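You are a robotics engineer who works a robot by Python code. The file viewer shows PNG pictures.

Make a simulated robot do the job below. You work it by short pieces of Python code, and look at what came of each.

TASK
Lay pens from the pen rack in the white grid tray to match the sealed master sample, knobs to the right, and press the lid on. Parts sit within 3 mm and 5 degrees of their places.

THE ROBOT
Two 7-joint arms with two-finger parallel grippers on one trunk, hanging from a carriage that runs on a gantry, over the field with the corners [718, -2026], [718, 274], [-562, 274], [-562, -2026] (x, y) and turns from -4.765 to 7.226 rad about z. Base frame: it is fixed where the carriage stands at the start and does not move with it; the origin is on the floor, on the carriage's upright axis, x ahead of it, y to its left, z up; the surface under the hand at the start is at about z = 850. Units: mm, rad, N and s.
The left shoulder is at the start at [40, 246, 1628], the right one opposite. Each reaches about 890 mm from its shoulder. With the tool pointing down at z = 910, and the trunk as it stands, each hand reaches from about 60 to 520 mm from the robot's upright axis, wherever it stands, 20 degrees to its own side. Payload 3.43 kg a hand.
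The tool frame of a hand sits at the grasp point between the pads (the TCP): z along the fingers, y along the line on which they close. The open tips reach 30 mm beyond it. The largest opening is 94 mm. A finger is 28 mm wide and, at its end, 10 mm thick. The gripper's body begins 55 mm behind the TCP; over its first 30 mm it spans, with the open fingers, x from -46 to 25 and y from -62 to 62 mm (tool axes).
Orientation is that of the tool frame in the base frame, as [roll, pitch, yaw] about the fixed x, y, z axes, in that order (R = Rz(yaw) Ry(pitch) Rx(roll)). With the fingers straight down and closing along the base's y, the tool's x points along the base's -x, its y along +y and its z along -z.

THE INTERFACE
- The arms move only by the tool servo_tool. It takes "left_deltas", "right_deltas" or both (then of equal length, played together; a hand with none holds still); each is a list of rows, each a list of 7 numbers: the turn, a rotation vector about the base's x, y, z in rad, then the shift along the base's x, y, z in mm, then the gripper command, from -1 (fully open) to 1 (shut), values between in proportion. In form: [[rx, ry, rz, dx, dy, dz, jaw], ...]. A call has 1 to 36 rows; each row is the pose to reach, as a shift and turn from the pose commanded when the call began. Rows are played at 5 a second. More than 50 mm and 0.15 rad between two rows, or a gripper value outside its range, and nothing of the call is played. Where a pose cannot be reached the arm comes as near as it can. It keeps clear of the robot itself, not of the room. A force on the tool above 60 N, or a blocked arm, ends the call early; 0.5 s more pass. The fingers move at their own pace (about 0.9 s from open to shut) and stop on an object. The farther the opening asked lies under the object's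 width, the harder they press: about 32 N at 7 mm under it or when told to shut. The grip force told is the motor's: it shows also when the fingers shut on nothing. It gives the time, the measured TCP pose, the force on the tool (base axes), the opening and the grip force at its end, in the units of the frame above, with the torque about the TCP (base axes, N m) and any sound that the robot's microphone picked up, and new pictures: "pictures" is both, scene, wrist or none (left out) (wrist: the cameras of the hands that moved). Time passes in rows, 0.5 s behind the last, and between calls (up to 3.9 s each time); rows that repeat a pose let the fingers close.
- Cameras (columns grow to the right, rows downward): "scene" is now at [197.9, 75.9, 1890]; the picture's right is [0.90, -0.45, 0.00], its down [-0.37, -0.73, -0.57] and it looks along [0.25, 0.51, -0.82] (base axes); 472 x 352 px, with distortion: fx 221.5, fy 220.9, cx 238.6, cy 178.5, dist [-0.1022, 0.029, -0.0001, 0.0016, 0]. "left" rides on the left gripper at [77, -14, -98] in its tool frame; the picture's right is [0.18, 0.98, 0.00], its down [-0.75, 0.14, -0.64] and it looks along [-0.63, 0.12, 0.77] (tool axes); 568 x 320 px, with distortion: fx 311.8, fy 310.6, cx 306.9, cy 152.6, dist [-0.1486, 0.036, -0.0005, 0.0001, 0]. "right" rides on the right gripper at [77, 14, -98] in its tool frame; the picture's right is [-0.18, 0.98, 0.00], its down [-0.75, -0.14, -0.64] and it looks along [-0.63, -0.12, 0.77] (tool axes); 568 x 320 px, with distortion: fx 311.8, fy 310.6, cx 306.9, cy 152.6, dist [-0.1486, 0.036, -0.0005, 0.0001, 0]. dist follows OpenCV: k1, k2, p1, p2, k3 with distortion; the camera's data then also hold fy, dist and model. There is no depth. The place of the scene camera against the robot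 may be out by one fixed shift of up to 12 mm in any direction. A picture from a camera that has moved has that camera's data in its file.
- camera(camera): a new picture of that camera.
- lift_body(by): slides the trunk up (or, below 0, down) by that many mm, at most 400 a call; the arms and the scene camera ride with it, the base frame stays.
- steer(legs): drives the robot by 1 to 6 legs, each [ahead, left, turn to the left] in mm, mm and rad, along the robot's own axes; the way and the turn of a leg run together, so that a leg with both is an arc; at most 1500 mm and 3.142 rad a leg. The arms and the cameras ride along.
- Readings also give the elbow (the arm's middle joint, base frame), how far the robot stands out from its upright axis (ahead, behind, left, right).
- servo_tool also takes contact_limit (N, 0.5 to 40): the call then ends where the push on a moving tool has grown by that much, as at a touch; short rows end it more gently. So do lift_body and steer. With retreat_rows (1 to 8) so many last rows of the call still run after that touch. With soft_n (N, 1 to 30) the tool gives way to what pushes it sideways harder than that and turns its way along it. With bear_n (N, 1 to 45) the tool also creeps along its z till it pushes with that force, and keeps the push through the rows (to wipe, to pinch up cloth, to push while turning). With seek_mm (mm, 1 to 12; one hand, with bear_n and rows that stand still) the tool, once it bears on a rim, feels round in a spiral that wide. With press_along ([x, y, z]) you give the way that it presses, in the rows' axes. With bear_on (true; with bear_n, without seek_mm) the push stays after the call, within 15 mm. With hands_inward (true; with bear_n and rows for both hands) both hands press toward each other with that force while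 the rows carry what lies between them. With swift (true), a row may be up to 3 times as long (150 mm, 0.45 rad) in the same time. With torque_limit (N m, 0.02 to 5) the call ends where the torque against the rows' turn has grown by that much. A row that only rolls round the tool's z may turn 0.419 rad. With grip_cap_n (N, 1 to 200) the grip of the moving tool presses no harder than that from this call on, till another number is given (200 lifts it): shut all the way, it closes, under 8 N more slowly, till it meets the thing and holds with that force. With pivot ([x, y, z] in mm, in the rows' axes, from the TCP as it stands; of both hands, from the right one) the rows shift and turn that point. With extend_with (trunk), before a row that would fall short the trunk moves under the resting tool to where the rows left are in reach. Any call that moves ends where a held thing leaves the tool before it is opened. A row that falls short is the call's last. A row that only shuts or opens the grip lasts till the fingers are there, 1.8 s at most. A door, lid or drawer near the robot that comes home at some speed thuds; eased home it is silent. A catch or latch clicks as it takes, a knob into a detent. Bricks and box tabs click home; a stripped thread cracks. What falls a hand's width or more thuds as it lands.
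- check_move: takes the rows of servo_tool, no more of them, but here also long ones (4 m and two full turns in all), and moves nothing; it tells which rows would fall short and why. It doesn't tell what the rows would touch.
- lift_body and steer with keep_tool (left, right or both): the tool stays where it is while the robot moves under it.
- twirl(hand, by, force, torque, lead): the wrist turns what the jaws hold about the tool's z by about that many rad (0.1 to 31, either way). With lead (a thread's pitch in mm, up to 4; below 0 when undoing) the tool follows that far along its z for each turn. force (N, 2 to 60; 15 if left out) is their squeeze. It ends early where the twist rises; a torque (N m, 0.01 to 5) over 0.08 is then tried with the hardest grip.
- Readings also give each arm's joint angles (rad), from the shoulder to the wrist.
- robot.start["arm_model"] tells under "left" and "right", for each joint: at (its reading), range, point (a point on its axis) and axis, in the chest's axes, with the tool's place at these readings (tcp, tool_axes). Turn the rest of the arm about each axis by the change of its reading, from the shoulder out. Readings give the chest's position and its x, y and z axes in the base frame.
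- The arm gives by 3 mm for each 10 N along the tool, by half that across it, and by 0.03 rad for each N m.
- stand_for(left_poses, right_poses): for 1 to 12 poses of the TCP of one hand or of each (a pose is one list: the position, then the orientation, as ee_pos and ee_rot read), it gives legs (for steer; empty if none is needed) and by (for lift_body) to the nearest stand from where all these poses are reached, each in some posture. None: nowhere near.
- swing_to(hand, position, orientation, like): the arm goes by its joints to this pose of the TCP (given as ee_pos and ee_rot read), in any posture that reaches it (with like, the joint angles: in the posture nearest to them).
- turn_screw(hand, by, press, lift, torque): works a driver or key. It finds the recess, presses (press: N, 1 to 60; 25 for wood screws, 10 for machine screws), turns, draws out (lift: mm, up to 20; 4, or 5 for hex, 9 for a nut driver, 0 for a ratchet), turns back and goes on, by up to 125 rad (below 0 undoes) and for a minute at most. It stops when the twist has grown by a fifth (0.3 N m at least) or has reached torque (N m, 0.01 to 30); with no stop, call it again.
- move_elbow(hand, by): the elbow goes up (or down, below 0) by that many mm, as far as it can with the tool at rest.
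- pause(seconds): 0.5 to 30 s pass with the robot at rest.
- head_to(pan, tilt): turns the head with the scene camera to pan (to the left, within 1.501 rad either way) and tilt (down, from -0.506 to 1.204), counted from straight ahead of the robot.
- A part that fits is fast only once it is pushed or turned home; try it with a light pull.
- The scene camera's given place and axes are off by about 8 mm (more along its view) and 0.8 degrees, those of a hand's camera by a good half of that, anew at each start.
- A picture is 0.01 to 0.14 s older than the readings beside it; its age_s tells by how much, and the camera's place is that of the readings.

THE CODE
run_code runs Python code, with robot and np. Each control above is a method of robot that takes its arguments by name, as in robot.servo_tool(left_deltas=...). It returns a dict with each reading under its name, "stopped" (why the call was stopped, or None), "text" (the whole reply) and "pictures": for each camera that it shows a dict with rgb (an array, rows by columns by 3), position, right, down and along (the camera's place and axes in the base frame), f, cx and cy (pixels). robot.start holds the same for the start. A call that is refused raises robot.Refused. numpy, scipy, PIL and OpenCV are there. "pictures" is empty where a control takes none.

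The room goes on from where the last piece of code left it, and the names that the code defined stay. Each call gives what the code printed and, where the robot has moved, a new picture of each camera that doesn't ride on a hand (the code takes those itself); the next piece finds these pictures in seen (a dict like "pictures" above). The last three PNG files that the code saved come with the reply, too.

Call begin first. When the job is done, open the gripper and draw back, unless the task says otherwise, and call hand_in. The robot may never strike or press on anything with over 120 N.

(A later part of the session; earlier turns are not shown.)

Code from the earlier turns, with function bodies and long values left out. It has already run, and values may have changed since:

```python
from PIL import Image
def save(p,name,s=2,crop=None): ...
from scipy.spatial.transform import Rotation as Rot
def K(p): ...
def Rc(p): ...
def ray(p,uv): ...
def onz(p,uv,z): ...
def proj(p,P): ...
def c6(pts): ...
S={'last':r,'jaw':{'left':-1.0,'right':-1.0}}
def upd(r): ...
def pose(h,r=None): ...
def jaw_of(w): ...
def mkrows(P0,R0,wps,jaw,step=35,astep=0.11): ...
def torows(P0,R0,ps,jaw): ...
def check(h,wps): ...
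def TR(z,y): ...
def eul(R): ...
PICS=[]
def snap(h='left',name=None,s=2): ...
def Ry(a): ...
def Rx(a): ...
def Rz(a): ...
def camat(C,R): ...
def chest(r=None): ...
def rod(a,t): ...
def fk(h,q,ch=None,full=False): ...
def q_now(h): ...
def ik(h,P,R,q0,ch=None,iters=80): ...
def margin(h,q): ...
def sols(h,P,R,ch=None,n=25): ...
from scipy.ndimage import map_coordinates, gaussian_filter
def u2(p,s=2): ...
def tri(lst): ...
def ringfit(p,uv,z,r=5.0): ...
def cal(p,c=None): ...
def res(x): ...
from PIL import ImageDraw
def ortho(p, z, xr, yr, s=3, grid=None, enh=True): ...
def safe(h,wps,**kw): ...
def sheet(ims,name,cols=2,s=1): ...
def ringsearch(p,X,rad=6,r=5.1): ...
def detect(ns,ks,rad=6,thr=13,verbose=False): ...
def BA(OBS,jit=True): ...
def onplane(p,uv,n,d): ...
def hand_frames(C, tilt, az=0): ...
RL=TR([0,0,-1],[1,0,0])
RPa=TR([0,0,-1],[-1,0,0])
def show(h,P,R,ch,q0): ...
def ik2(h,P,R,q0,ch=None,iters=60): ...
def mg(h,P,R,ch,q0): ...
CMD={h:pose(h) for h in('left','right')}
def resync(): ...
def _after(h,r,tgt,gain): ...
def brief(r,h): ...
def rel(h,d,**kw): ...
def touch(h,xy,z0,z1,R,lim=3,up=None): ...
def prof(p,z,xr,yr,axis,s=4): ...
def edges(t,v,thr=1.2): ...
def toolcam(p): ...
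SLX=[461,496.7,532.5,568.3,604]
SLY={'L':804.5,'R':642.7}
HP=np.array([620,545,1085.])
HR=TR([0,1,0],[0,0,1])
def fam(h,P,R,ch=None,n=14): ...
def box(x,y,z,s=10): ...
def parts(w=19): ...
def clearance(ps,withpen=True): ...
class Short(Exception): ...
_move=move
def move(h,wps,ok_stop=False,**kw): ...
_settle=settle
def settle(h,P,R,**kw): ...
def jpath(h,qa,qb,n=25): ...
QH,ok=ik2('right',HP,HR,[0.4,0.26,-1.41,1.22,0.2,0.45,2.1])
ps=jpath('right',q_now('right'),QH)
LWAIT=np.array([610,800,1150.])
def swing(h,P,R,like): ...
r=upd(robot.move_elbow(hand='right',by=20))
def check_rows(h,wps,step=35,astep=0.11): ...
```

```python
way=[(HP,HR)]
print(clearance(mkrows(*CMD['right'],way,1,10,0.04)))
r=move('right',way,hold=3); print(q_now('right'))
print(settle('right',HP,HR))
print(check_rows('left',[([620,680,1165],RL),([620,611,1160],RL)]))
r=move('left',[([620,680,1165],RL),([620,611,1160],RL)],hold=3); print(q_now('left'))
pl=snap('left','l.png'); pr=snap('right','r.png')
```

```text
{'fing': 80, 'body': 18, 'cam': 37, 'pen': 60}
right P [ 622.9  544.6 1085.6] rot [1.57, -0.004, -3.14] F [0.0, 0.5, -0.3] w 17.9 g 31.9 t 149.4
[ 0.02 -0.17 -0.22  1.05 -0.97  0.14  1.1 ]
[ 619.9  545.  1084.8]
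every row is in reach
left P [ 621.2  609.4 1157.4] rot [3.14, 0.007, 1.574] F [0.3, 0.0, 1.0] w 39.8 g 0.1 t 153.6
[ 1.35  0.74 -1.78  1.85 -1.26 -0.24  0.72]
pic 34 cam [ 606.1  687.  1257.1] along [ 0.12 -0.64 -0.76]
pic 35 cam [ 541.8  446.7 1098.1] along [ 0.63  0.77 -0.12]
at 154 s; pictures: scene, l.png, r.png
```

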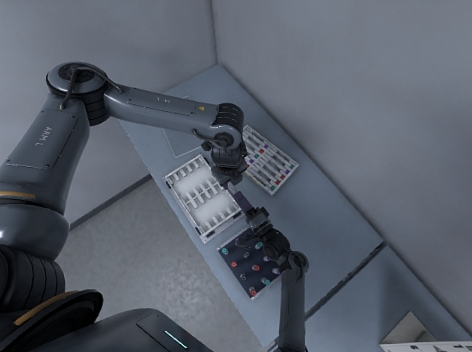

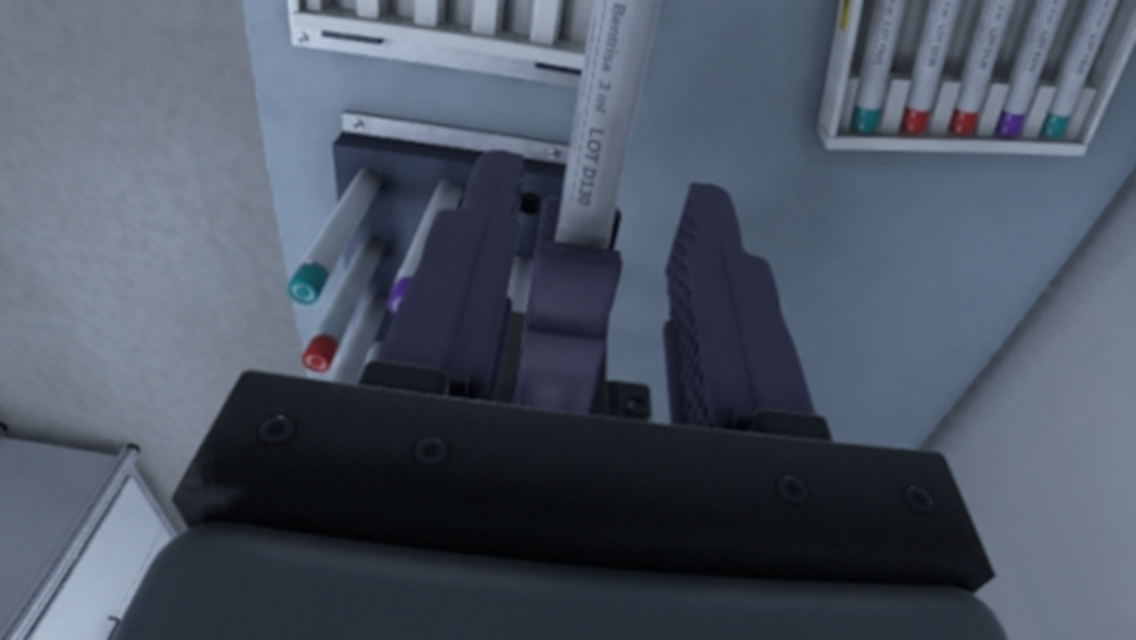

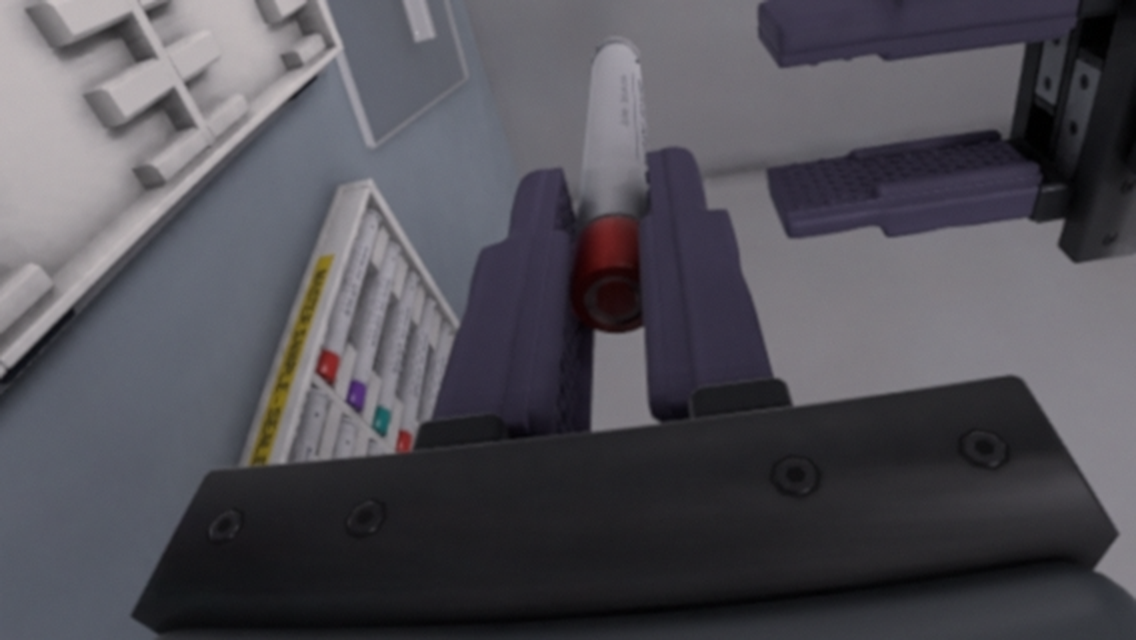

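```python
GP=np.array([620,611,1108.])
r=move('left',[(GP,RL)],step=10,contact_limit=4)
print(settle('left',GP,RL), pose('right')[0])
pl=snap('left'); pr=snap('right')
def overlay(p,lines,name,s=2.5,crop=None):
    im=Image.fromarray(p['rgb']).resize((int(568*s),int(320*s)),Image.LANCZOS); D=ImageDraw.Draw(im)
    for L,c in lines:
        uv=(proj(p,L)+0.5)*s-0.5; D.line([tuple(u) for u in uv],fill=c)
    if crop: im=im.crop(tuple(int(c*s) for c in crop))
    im.save(name)
def penlines(p,K0,a,L=152,r=9.2):
    # K0 knob end centre, a axis
    a=np.array(a,float); v=K0+a*L/2-p['position']; n=np.cross(a,v); n/=np.linalg.norm(n); m=np.cross(a,n)
    t=np.linspace(0,L,20)[:,None]; T=np.linspace(0,2*np.pi,30)[:,None]
    return [(K0+a*t+n*r,(0,255,0)),(K0+a*t-n*r,(0,255,0))]+[(K0+a*s+r*(n*np.cos(T)+m*np.sin(T)),(255,255,0)) for s in(0,17.5,L)]
Pr,Rr=pose('right'); K0=Pr+Rr@[0,0,-3.2]
overlay(cal(pl),penlines(cal(pl),K0,Rr[:,2]),'l.png'); overlay(cal(pr),penlines(cal(pr),K0,Rr[:,2]),'r.png')
```

```text
left P [ 620.9  611.6 1106.1] rot [3.14, 0.007, 1.574] F [-0.5, -0.3, -1.0] w 39.8 g 0.0 t 156.2
[ 620.7  611.7 1109.9] [ 619.8  545.1 1084.7]
pic 36 cam [ 607.   689.3 1205.5] along [ 0.12 -0.64 -0.76]
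pic 37 cam [ 541.8  446.7 1098.1] along [ 0.63  0.77 -0.12]
at 158 s; pictures: scene, l.png, r.png
```

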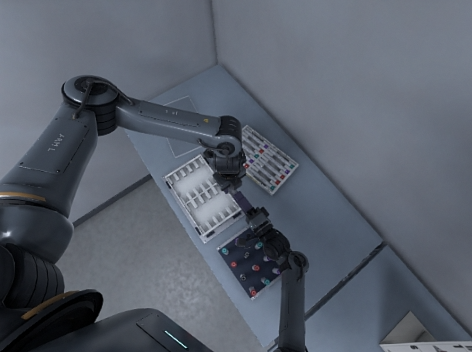

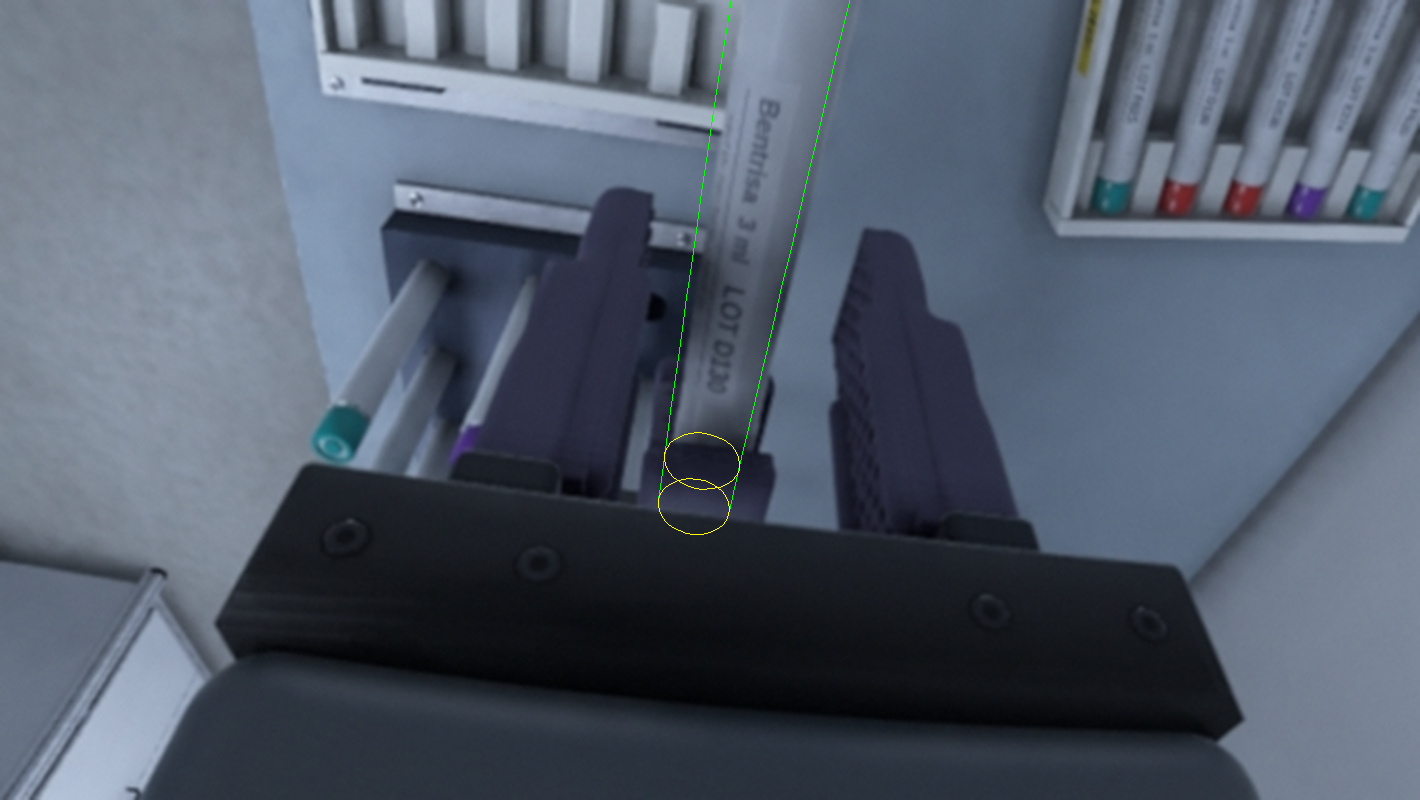

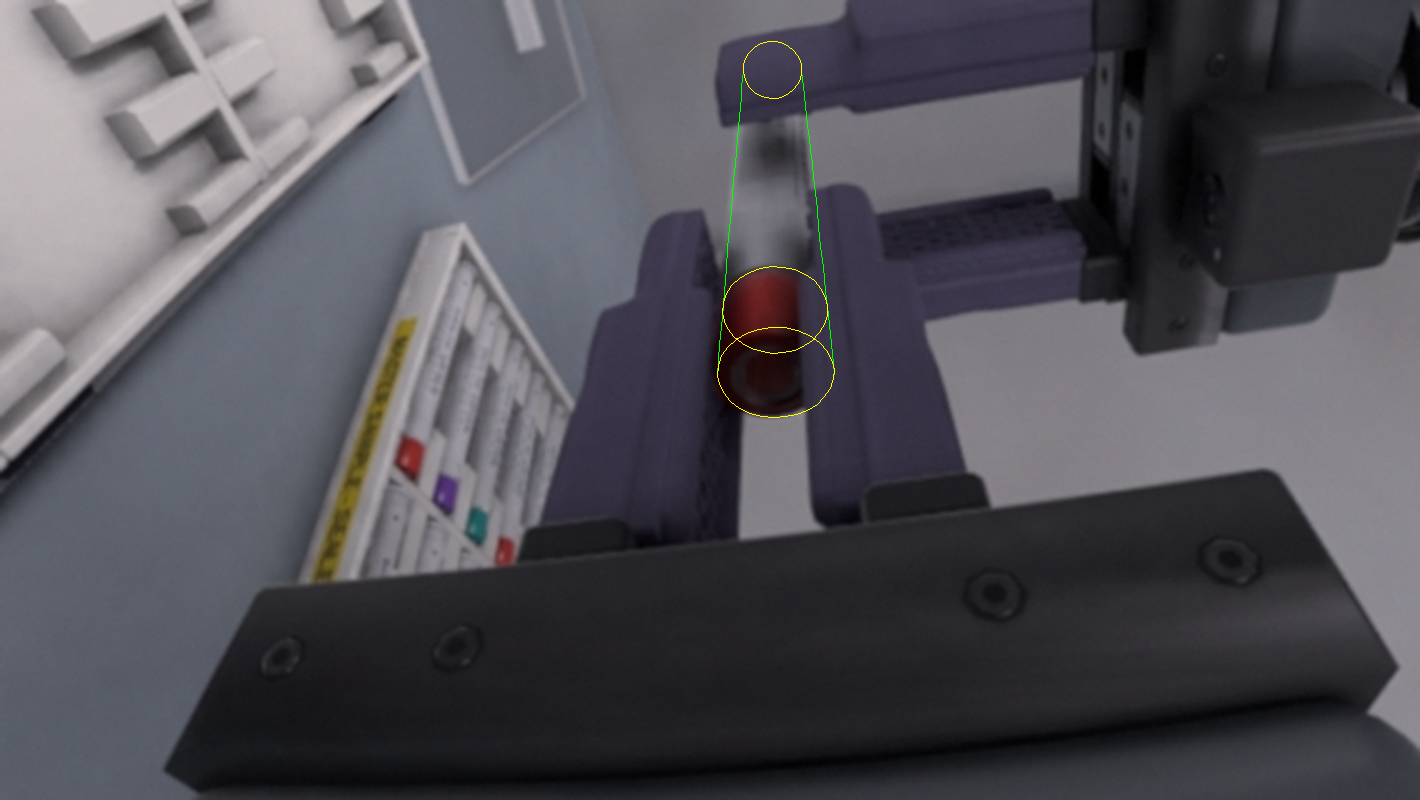

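```python
def rest(t=0.5):
    return upd(robot.pause(seconds=t))
for i in range(4):
    r=rest(); print(r['clock'],r['left_ee_pos'],r['left_ee_rot'],r['right_ee_pos'],r['left_elbow'])
for d in([0,0,1],[0,0,-1],[1,0,0],[-1,0,0]):
    r=rel('left',d,gain=0,quiet=True); a=pose('left')[0]; r=rest(); b=pose('left')[0]; r=rest(); print(d,a,b,pose('left')[0],r['left_elbow'])
```

```text
158.8 [620.6, 611.8, 1109.8] [3.139, 0.007, 1.572] [619.9, 545.1, 1084.7] [426.1, 790.2, 1486.5]
159.3 [620.6, 611.8, 1109.8] [3.139, 0.007, 1.572] [619.9, 545.1, 1084.7] [426.1, 790.2, 1486.5]
159.8 [620.6, 611.8, 1109.8] [3.139, 0.007, 1.572] [619.9, 545.1, 1084.7] [426.1, 790.2, 1486.5]
160.3 [620.6, 611.8, 1109.8] [3.139, 0.007, 1.572] [619.9, 545.1, 1084.7] [426.1, 790.2, 1486.5]
[0, 0, 1] [ 621.8  611.5 1108.2] [ 621.8  611.6 1108.1] [ 621.8  611.6 1108.1] [425.1, 788.6, 1487.4]
[0, 0, -1] [ 619.4  613.3 1108.4] [ 619.5  613.3 1108.5] [ 619.5  613.3 1108.5] [423.2, 788.2, 1488.1]
[1, 0, 0] [ 620.1  612.3 1107.8] [ 620.1  612.3 1107.8] [ 620.1  612.3 1107.8] [425.0, 788.4, 1487.8]
[-1, 0, 0] [ 620.1  612.3 1107.8] [ 620.1  612.3 1107.8] [ 620.1  612.3 1107.8] [425.0, 788.4, 1487.8]
at 167 s; pictures: scene
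```

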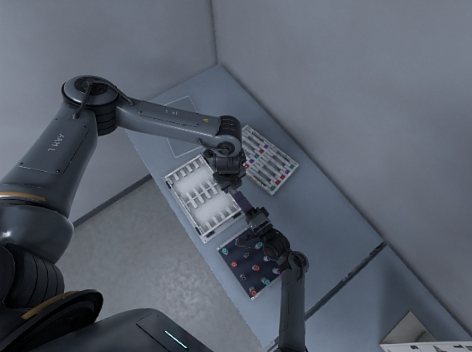

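```python
CMD['left']=(np.array([620.4,612.1,1108.3]),RL)
r=rel('left',[0,0,0],jaw=1,hold=5,gain=0); print(r['right_ft_force'],r['right_ft_torque'],r['left_ft_torque'])
assert 14<r['left_width']<21
snap('right','r0.png')
r=rel('right',[0,0,0],jaw=jaw_of(40),hold=4,gain=0); print(r['left_width'],r['left_ft_force'])
r=rel('right',[0,-60,0],step=20)
pl=snap('left','l.png',2.5); pr=snap('right','r.png',2.5)
```

```text
left P [ 621.4  612.3 1107.5] rot [3.14, 0.007, 1.57] F [-1.6, -0.4, 1.0] w 17.6 g 31.8 t 168.9
[1.0, 0.5, -1.6] [0.02, 0.03, 0.0] [-0.06, 0.05, 0.0]
pic 38 cam [ 542.   446.9 1098.1] along [ 0.63  0.76 -0.12]
right P [ 620.2  545.1 1084.7] rot [1.57, -0.004, 3.141] F [0.3, 0.6, 0.0] w 39.6 g 0.0 t 170.7
17.6 [-0.1, 0.1, 0.4]
right P [ 619.4  485.5 1086.6] rot [1.57, -0.004, 3.141] F [0.7, -0.4, -0.5] w 39.6 g 0.1 t 171.9
pic 39 cam [ 607.3  689.8 1204.7] along [ 0.12 -0.64 -0.76]
pic 40 cam [ 543.1  386.7 1100.8] along [ 0.63  0.77 -0.12]
at 172 s; pictures: scene, r0.png, l.png, r.png
```

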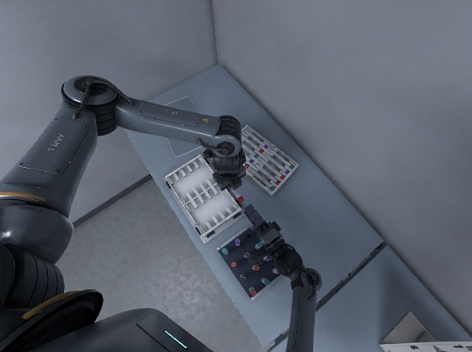

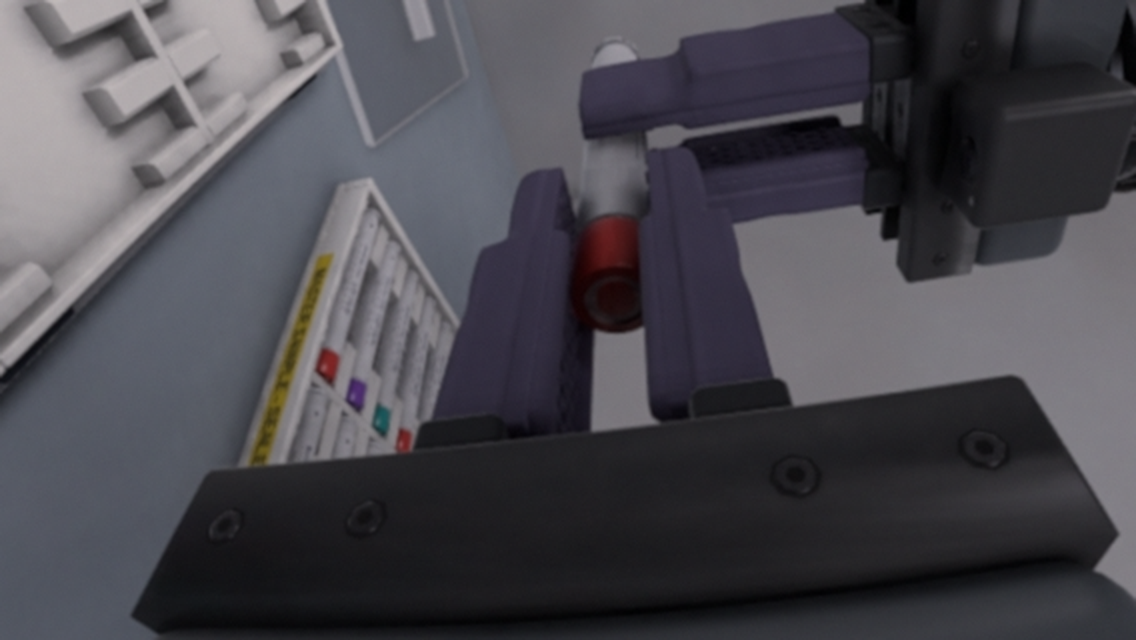

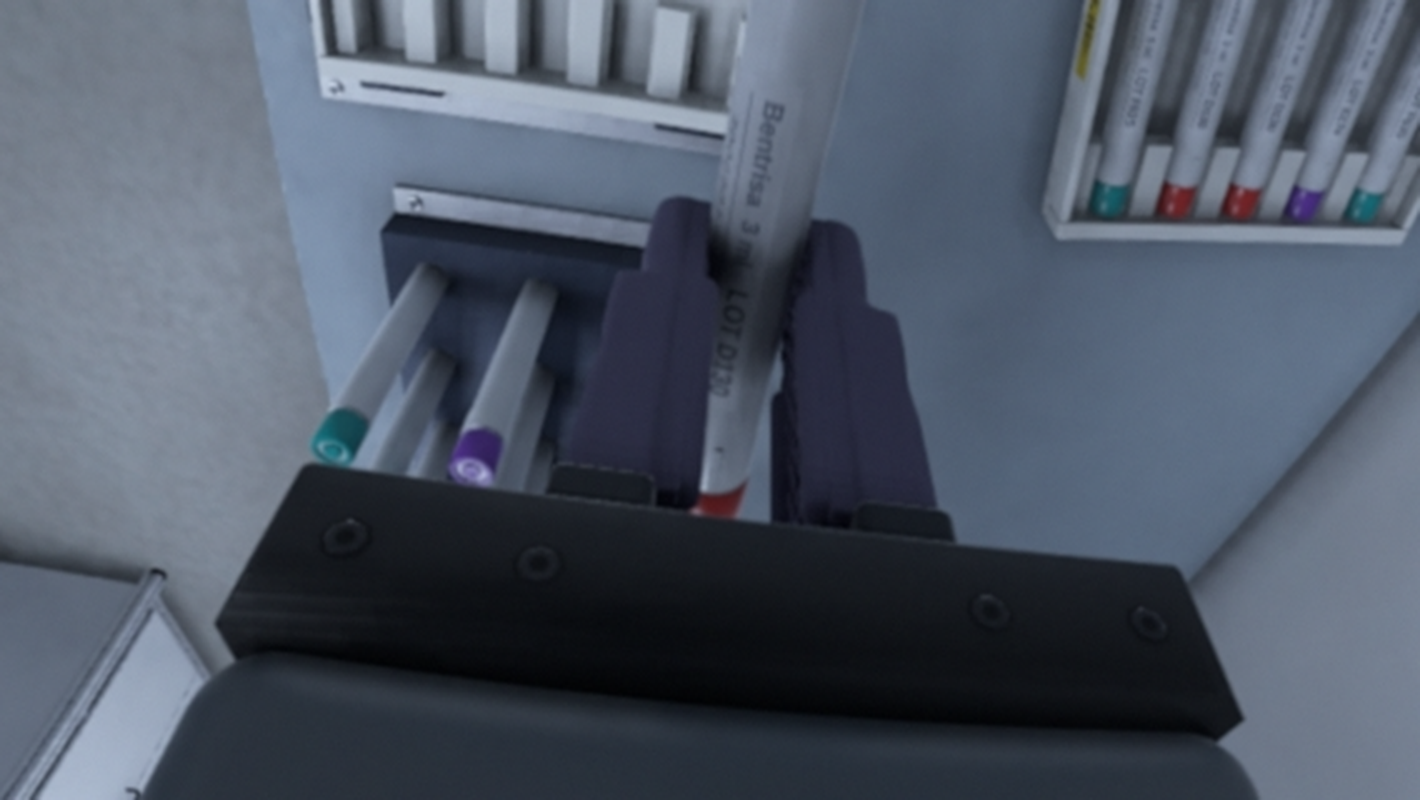

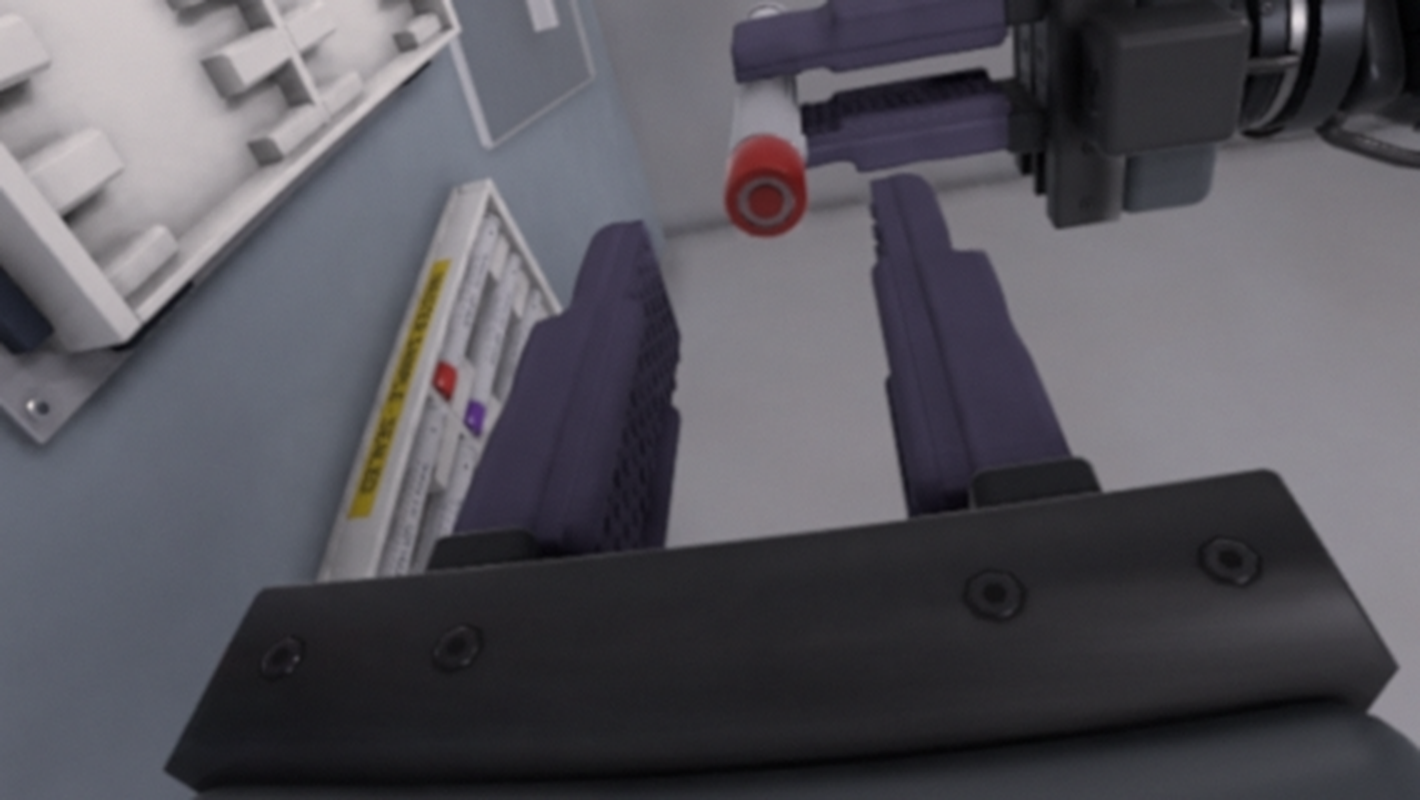

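```python
def knob_edge(p,z=13.8):
    tc=toolcam(p); xs=np.arange(-40,-66,-0.1); out=[]
    a=p['rgb'].astype(float); sat=(a.max(2)-a.min(2))/(a.max(2)+10)
    v=0
    for y in(-1.5,0,1.5):
        uv=proj(tc,np.c_[xs,0*xs+y,0*xs+z]); v=v+np.array([map_coordinates(a[:,:,c],uv[:,::-1].T,order=1) for c in range(3)])/3
    ch=v/(v.sum(0)+15); d=np.linalg.norm(ch-ch[:,:30].mean(1,keepdims=True),axis=0)
    i=np.argmax(d>0.5*d.max())
    return xs[i],d.max(),v[:,np.argmax(d)]
print(knob_edge(pl))
Y0=SLY['R']-5.8
print(check_rows('left',[([560,640,1040],RL),([SLX[2],Y0,960],RL),([SLX[2],Y0,922],RL)]))
r=move('left',[([560,640,1040],RL),([SLX[2],Y0,960],RL)],hold=0,quiet=True,gain=0)
r=move('left',[([SLX[2],Y0,922],RL)],step=12,hold=3); print(q_now('left'))
pl=snap('left','l.png',2.5); print(knob_edge(pl)); pr=snap('right','r.png',2.5)
```

```text
(np.float64(-53.60000000000019), np.float64(0.2744552477098442), array([72.77, 28.13, 33.18]))
every row is in reach
left P [533.3 635.4 921.6] rot [3.139, 0.007, 1.572] F [0.5, -0.5, 0.5] w 17.6 g 32.2 t 174.9
[ 0.94  0.68 -1.99  1.43 -0.68 -0.36  0.31]
pic 41 cam [ 518.9  713.6 1019. ] along [ 0.12 -0.64 -0.76]
(np.float64(-53.60000000000019), np.float64(0.31140895482534825), array([122.87,  42.71,  48.67]))
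pic 42 cam [ 543.   386.8 1100.7] along [ 0.63  0.77 -0.12]
at 175 s; pictures: scene, l.png, r.png
```

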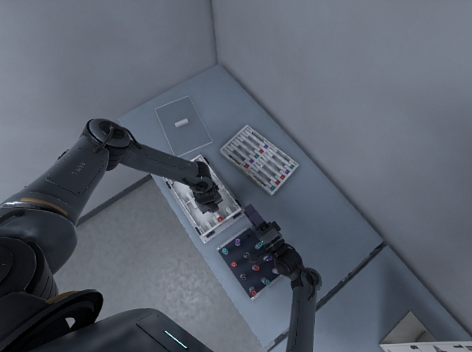

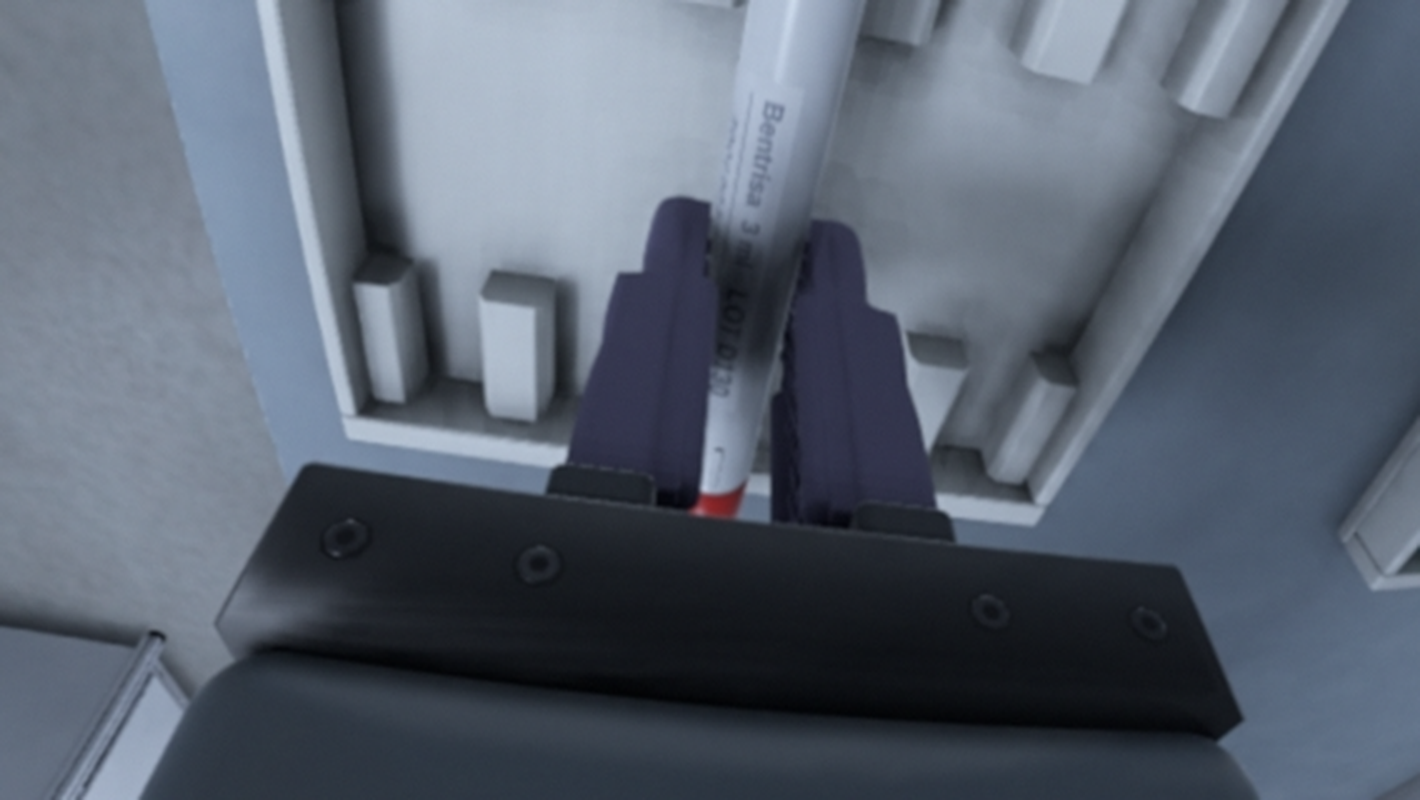

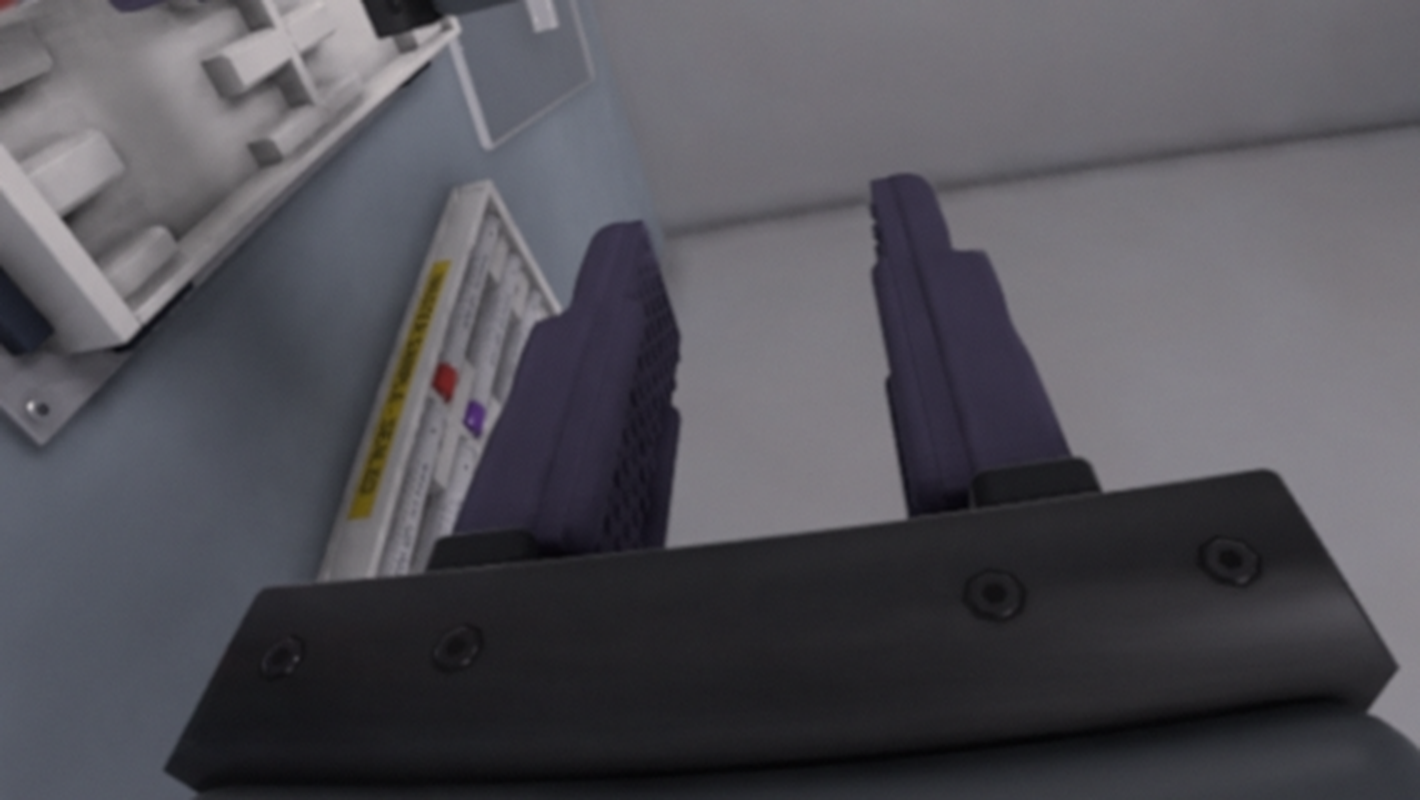

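```python
XC,YC=532.65,723.6
SLX=[XC+36*(i-2) for i in range(5)]
DIVX=[(XC-92.3,SLX[0]-10.3)]+[(SLX[i]+10.3,SLX[i+1]-10.3) for i in range(4)]+[(SLX[4]+10.3,XC+92.3)]
DIVY=[(YC-159.2,YC-119.6),(YC-42.2,YC-3.4),(YC+3.4,YC+42.2),(YC+119.6,YC+159.2)]
def tray_edges():
    E=[]
    for i,(x0,x1) in enumerate(DIVX):
        for j,(y0,y1) in enumerate(DIVY):
            for y in np.linspace(y0+3,y1-3,12):
                if i>0: E.append((x0,y,876.7,-1,0))
                if i<5: E.append((x1,y,876.7,1,0))
            if 0<i<5 or True:
                for x in np.linspace(x0+2,x1-2,8):
                    if j in(0,2): E.append((x,y1,876.7,0,1))
    for x in SLX:
        for d in np.linspace(-8,8,8): E.append((x+d,YC+3.4,877.2,0,1)); E.append((x+d,YC-3.4,877.2,0,-1))
    return np.array(E)
TE=tray_edges()
def gripmask(uv,pen=True):
    u,v=uv.T; m=(u>3)&(u<564)&(v>3)&(v<170+0.115*u-4)
    if pen: m&=~((v>72)&(u>250-(v-72)*.28)&(u<352+(v-72)*.26)); m&=~((u>292-v*.16)&(u<352-v*.2))
    return m
def locate(p,pen=True,rng_=3,name=None):
    cp=cal(p); g=gaussian_filter(p['rgb'].astype(float).mean(2),0.6)
    E=TE[gripmask(proj(cp,TE[:,:3]),pen)&(((TE[:,:3]-cp['position'])@cp['along'])>50)]
    ds=np.arange(-rng_,rng_+.01,0.1); out=[]
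    for ax in(0,1):
        e=E[E[:,3+ax]!=0]; n=np.c_[e[:,3:5],np.zeros(len(e))]; sc=[]
        if len(e)<5: out.append((np.nan,0,0)); continue
        for d in ds:
            P=e[:,:3].copy(); P[:,ax]+=d
            f=lambda Q: map_coordinates(g,proj(cp,Q)[:,::-1].T,order=1)
            sc.append(np.clip(f(P-0.5*n)-f(P+0.5*n),-5,25).mean())
        out.append((ds[np.argmax(sc)],max(sc),len(e)))
    d=np.array([out[0][0],out[1][0],0])
    if name: 
        im=Image.fromarray(p['rgb']).resize((1420,800),Image.LANCZOS); D=ImageDraw.Draw(im)
        for u in (proj(cp,E[:,:3]+np.nan_to_num(d))+.5)*2.5-.5: D.ellipse([u[0]-1,u[1]-1,u[0]+1,u[1]+1],fill=(0,255,0))
        im.save(name)
    # true TCP = camera reading - apparent shift - mount
    tc=toolcam(p); Rt=Rc(cp).T@Rc(tc)
    T=cp['position']-d-Rt@tc['position']
    return T,np.array(out)
T,o=locate(pl,name='l.png'); print(T,o,CMD['left'][0])
for n in(18,27,28,29): print(n,*locate(PICS[n],False),PICS[n]['tool'][0])
```

```text
[532.58 634.23 921.66] [[ 0.7  19.01 70.  ]
 [ 1.6  23.5  28.  ]] [532.62 636.68 921.94]
18 [ 540.39  829.26 1060.3 ] [[ -0.4   16.86 331.  ]
 [  1.1   21.19 176.  ]] [ 539.5  829.5 1061.3]
27 [ 539.22  885.73 1038.77] [[ -0.3   16.14 360.  ]
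 [  0.3   19.55 128.  ]] [ 539.5  886.3 1040.1]
28 [537.9  801.11 989.69] [[  1.1   16.54 241.  ]
 [  0.3   20.65 128.  ]] [538.1 802.7 990.3]
29 [ 539.27  715.53 1010.65] [[  0.1   19.63 279.  ]
 [ -0.2   22.4  126.  ]] [ 540.   715.7 1009.1]
at 175 s; pictures: l.png
```

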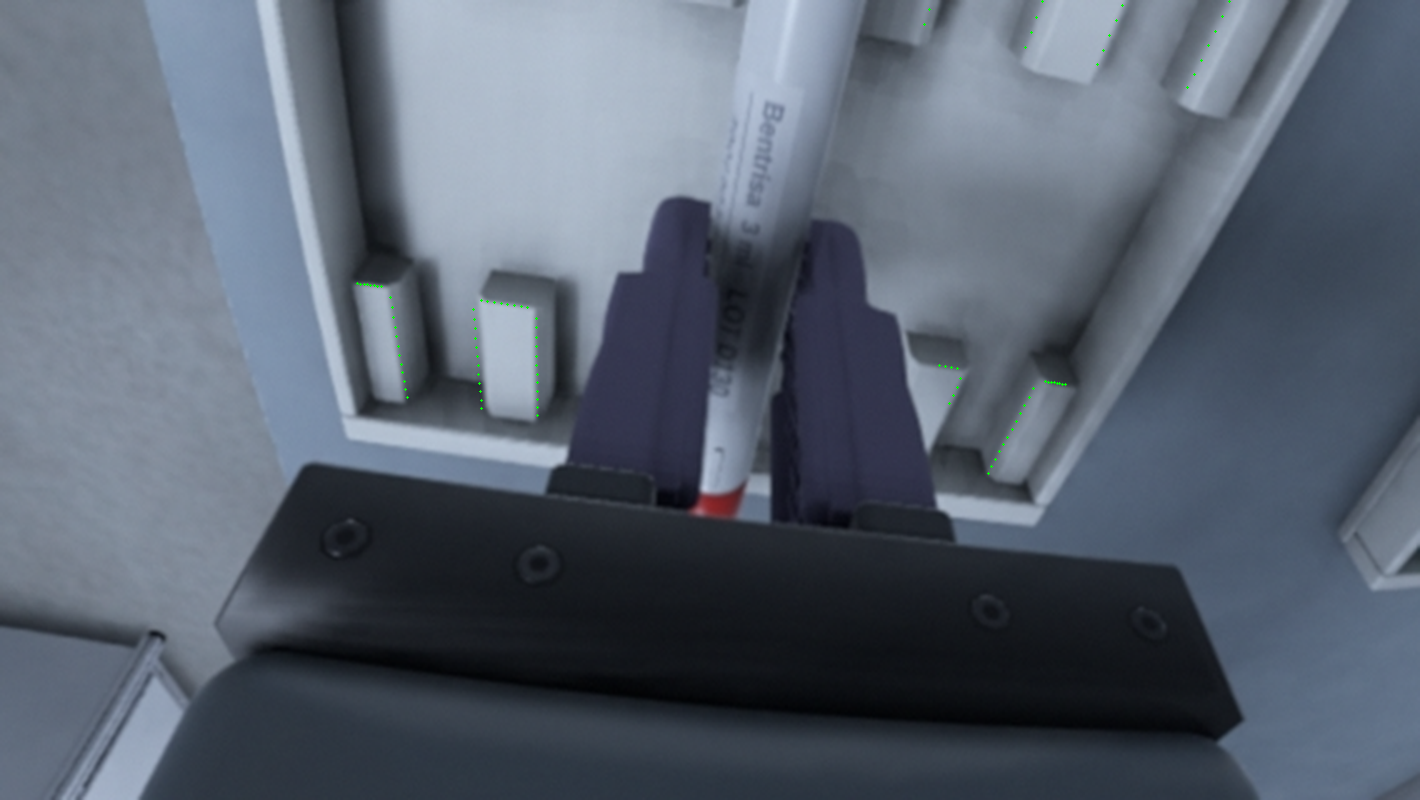

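```python
r=rel('left',[0,2,0],gain=0)
r=rel('left',[0,0,-24],step=2,contact_limit=3,ok_stop=True,gain=0,hold=3); print(r['left_ft_torque'])
pl=snap('left','l.png',2.5); print(locate(pl),knob_edge(pl),CMD['left'][0])
```

```text
left P [533.8 639.2 921.4] rot [3.139, 0.007, 1.572] F [-0.1, -0.2, 0.3] w 17.6 g 31.5 t 175.6
left P [531.9 638.8 898.5] rot [3.139, 0.007, 1.57] F [-0.4, 0.8, -0.5] w 17.6 g 32.1 t 178.8
[-0.01, 0.01, -0.01]
pic 43 cam [517.8 716.3 994.5] along [ 0.12 -0.64 -0.76]
(array([532.84, 636.8 , 897.15]), array([[-0.8 , 18.09, 73.  ],
       [ 1.7 , 23.75, 28.  ]])) (np.float64(-53.60000000000019), np.float64(0.30728060185179135), array([126.92,  45.25,  50.47])) [532.62 638.68 897.94]
at 179 s; pictures: scene, l.png
```

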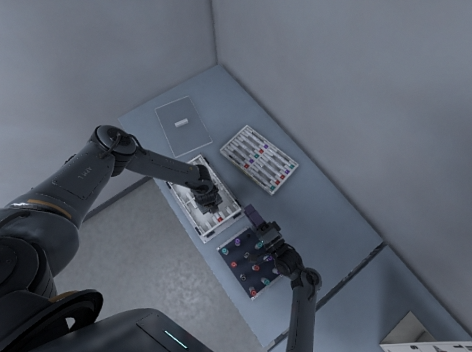

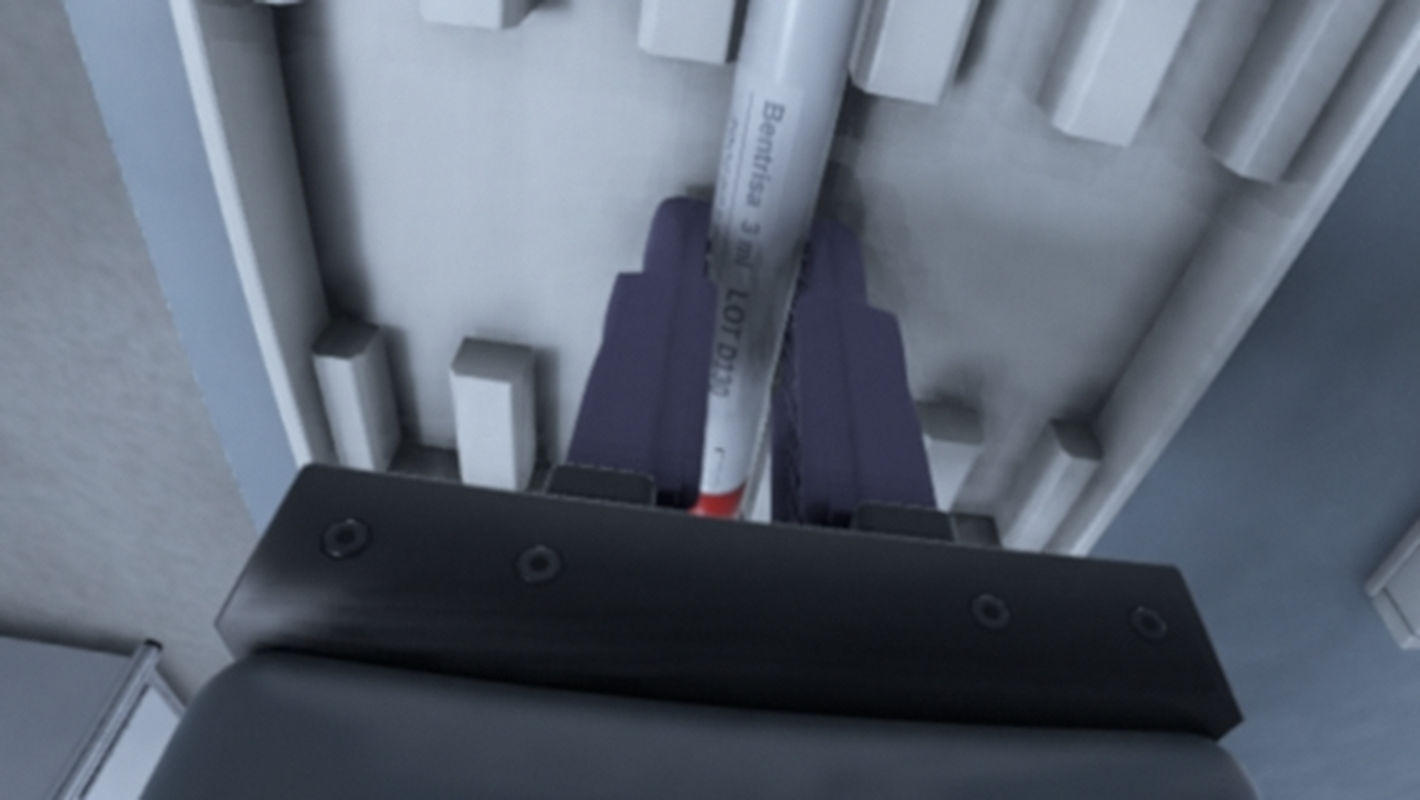

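```python
c0=CMD['left'][0].copy()
for i in range(5):
    r=rel('left',[0,0,-1],gain=0,hold=3)
    if r['left_ft_force'][2]>1.5: break
print(CMD['left'][0])
r=rel('left',[0,0,0],jaw=jaw_of(23),hold=4,gain=0)
snap('left','l0.png',2.5)
r=rel('left',[0,0,35],step=8)
r=move('left',[([540,705,1000],RL)],jaw=jaw_of(94),hold=4)
pl=snap('left','l1.png',2.5); print(locate(pl,False))
ortho(cal(pl),876.7,(480,590),(550,740),6,10).save('o.png')
```

```text
left P [532.  638.8 898.5] rot [3.139, 0.007, 1.572] F [0.6, 0.2, -0.2] w 17.6 g 31.7 t 179.7
left P [532.  638.9 896.5] rot [3.139, 0.007, 1.572] F [0.5, 0.9, -0.4] w 17.6 g 31.7 t 180.6
left P [532.8 638.9 895.3] rot [3.14, 0.007, 1.572] F [-0.9, 0.6, 1.7] w 17.6 g 32.0 t 181.5
[532.62 638.68 894.94]
left P [532.8 638.9 895.3] rot [3.14, 0.007, 1.572] F [0.3, 0.3, -0.8] w 23.4 g 0.1 t 183.1
pic 44 cam [517.1 717.6 992.2] along [ 0.12 -0.64 -0.76]
left P [533.5 638.7 930. ] rot [3.139, 0.007, 1.572] F [-0.6, -0.1, 0.0] w 23.4 g 0.0 t 184.7
left P [ 540.9  705.7 1000.5] rot [-3.14, 0.002, 1.572] F [0.5, 0.5, 0.5] w 94.0 g 0.0 t 186.2
pic 45 cam [ 527.   783.2 1097.7] along [ 0.12 -0.63 -0.77]
(array([541.6 , 704.25, 999.83]), array([[ -0.6 ,  19.45, 262.  ],
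       [  1.8 ,  22.96, 115.  ]]))
at 186 s; pictures: scene, l0.png, l1.png, o.png
```

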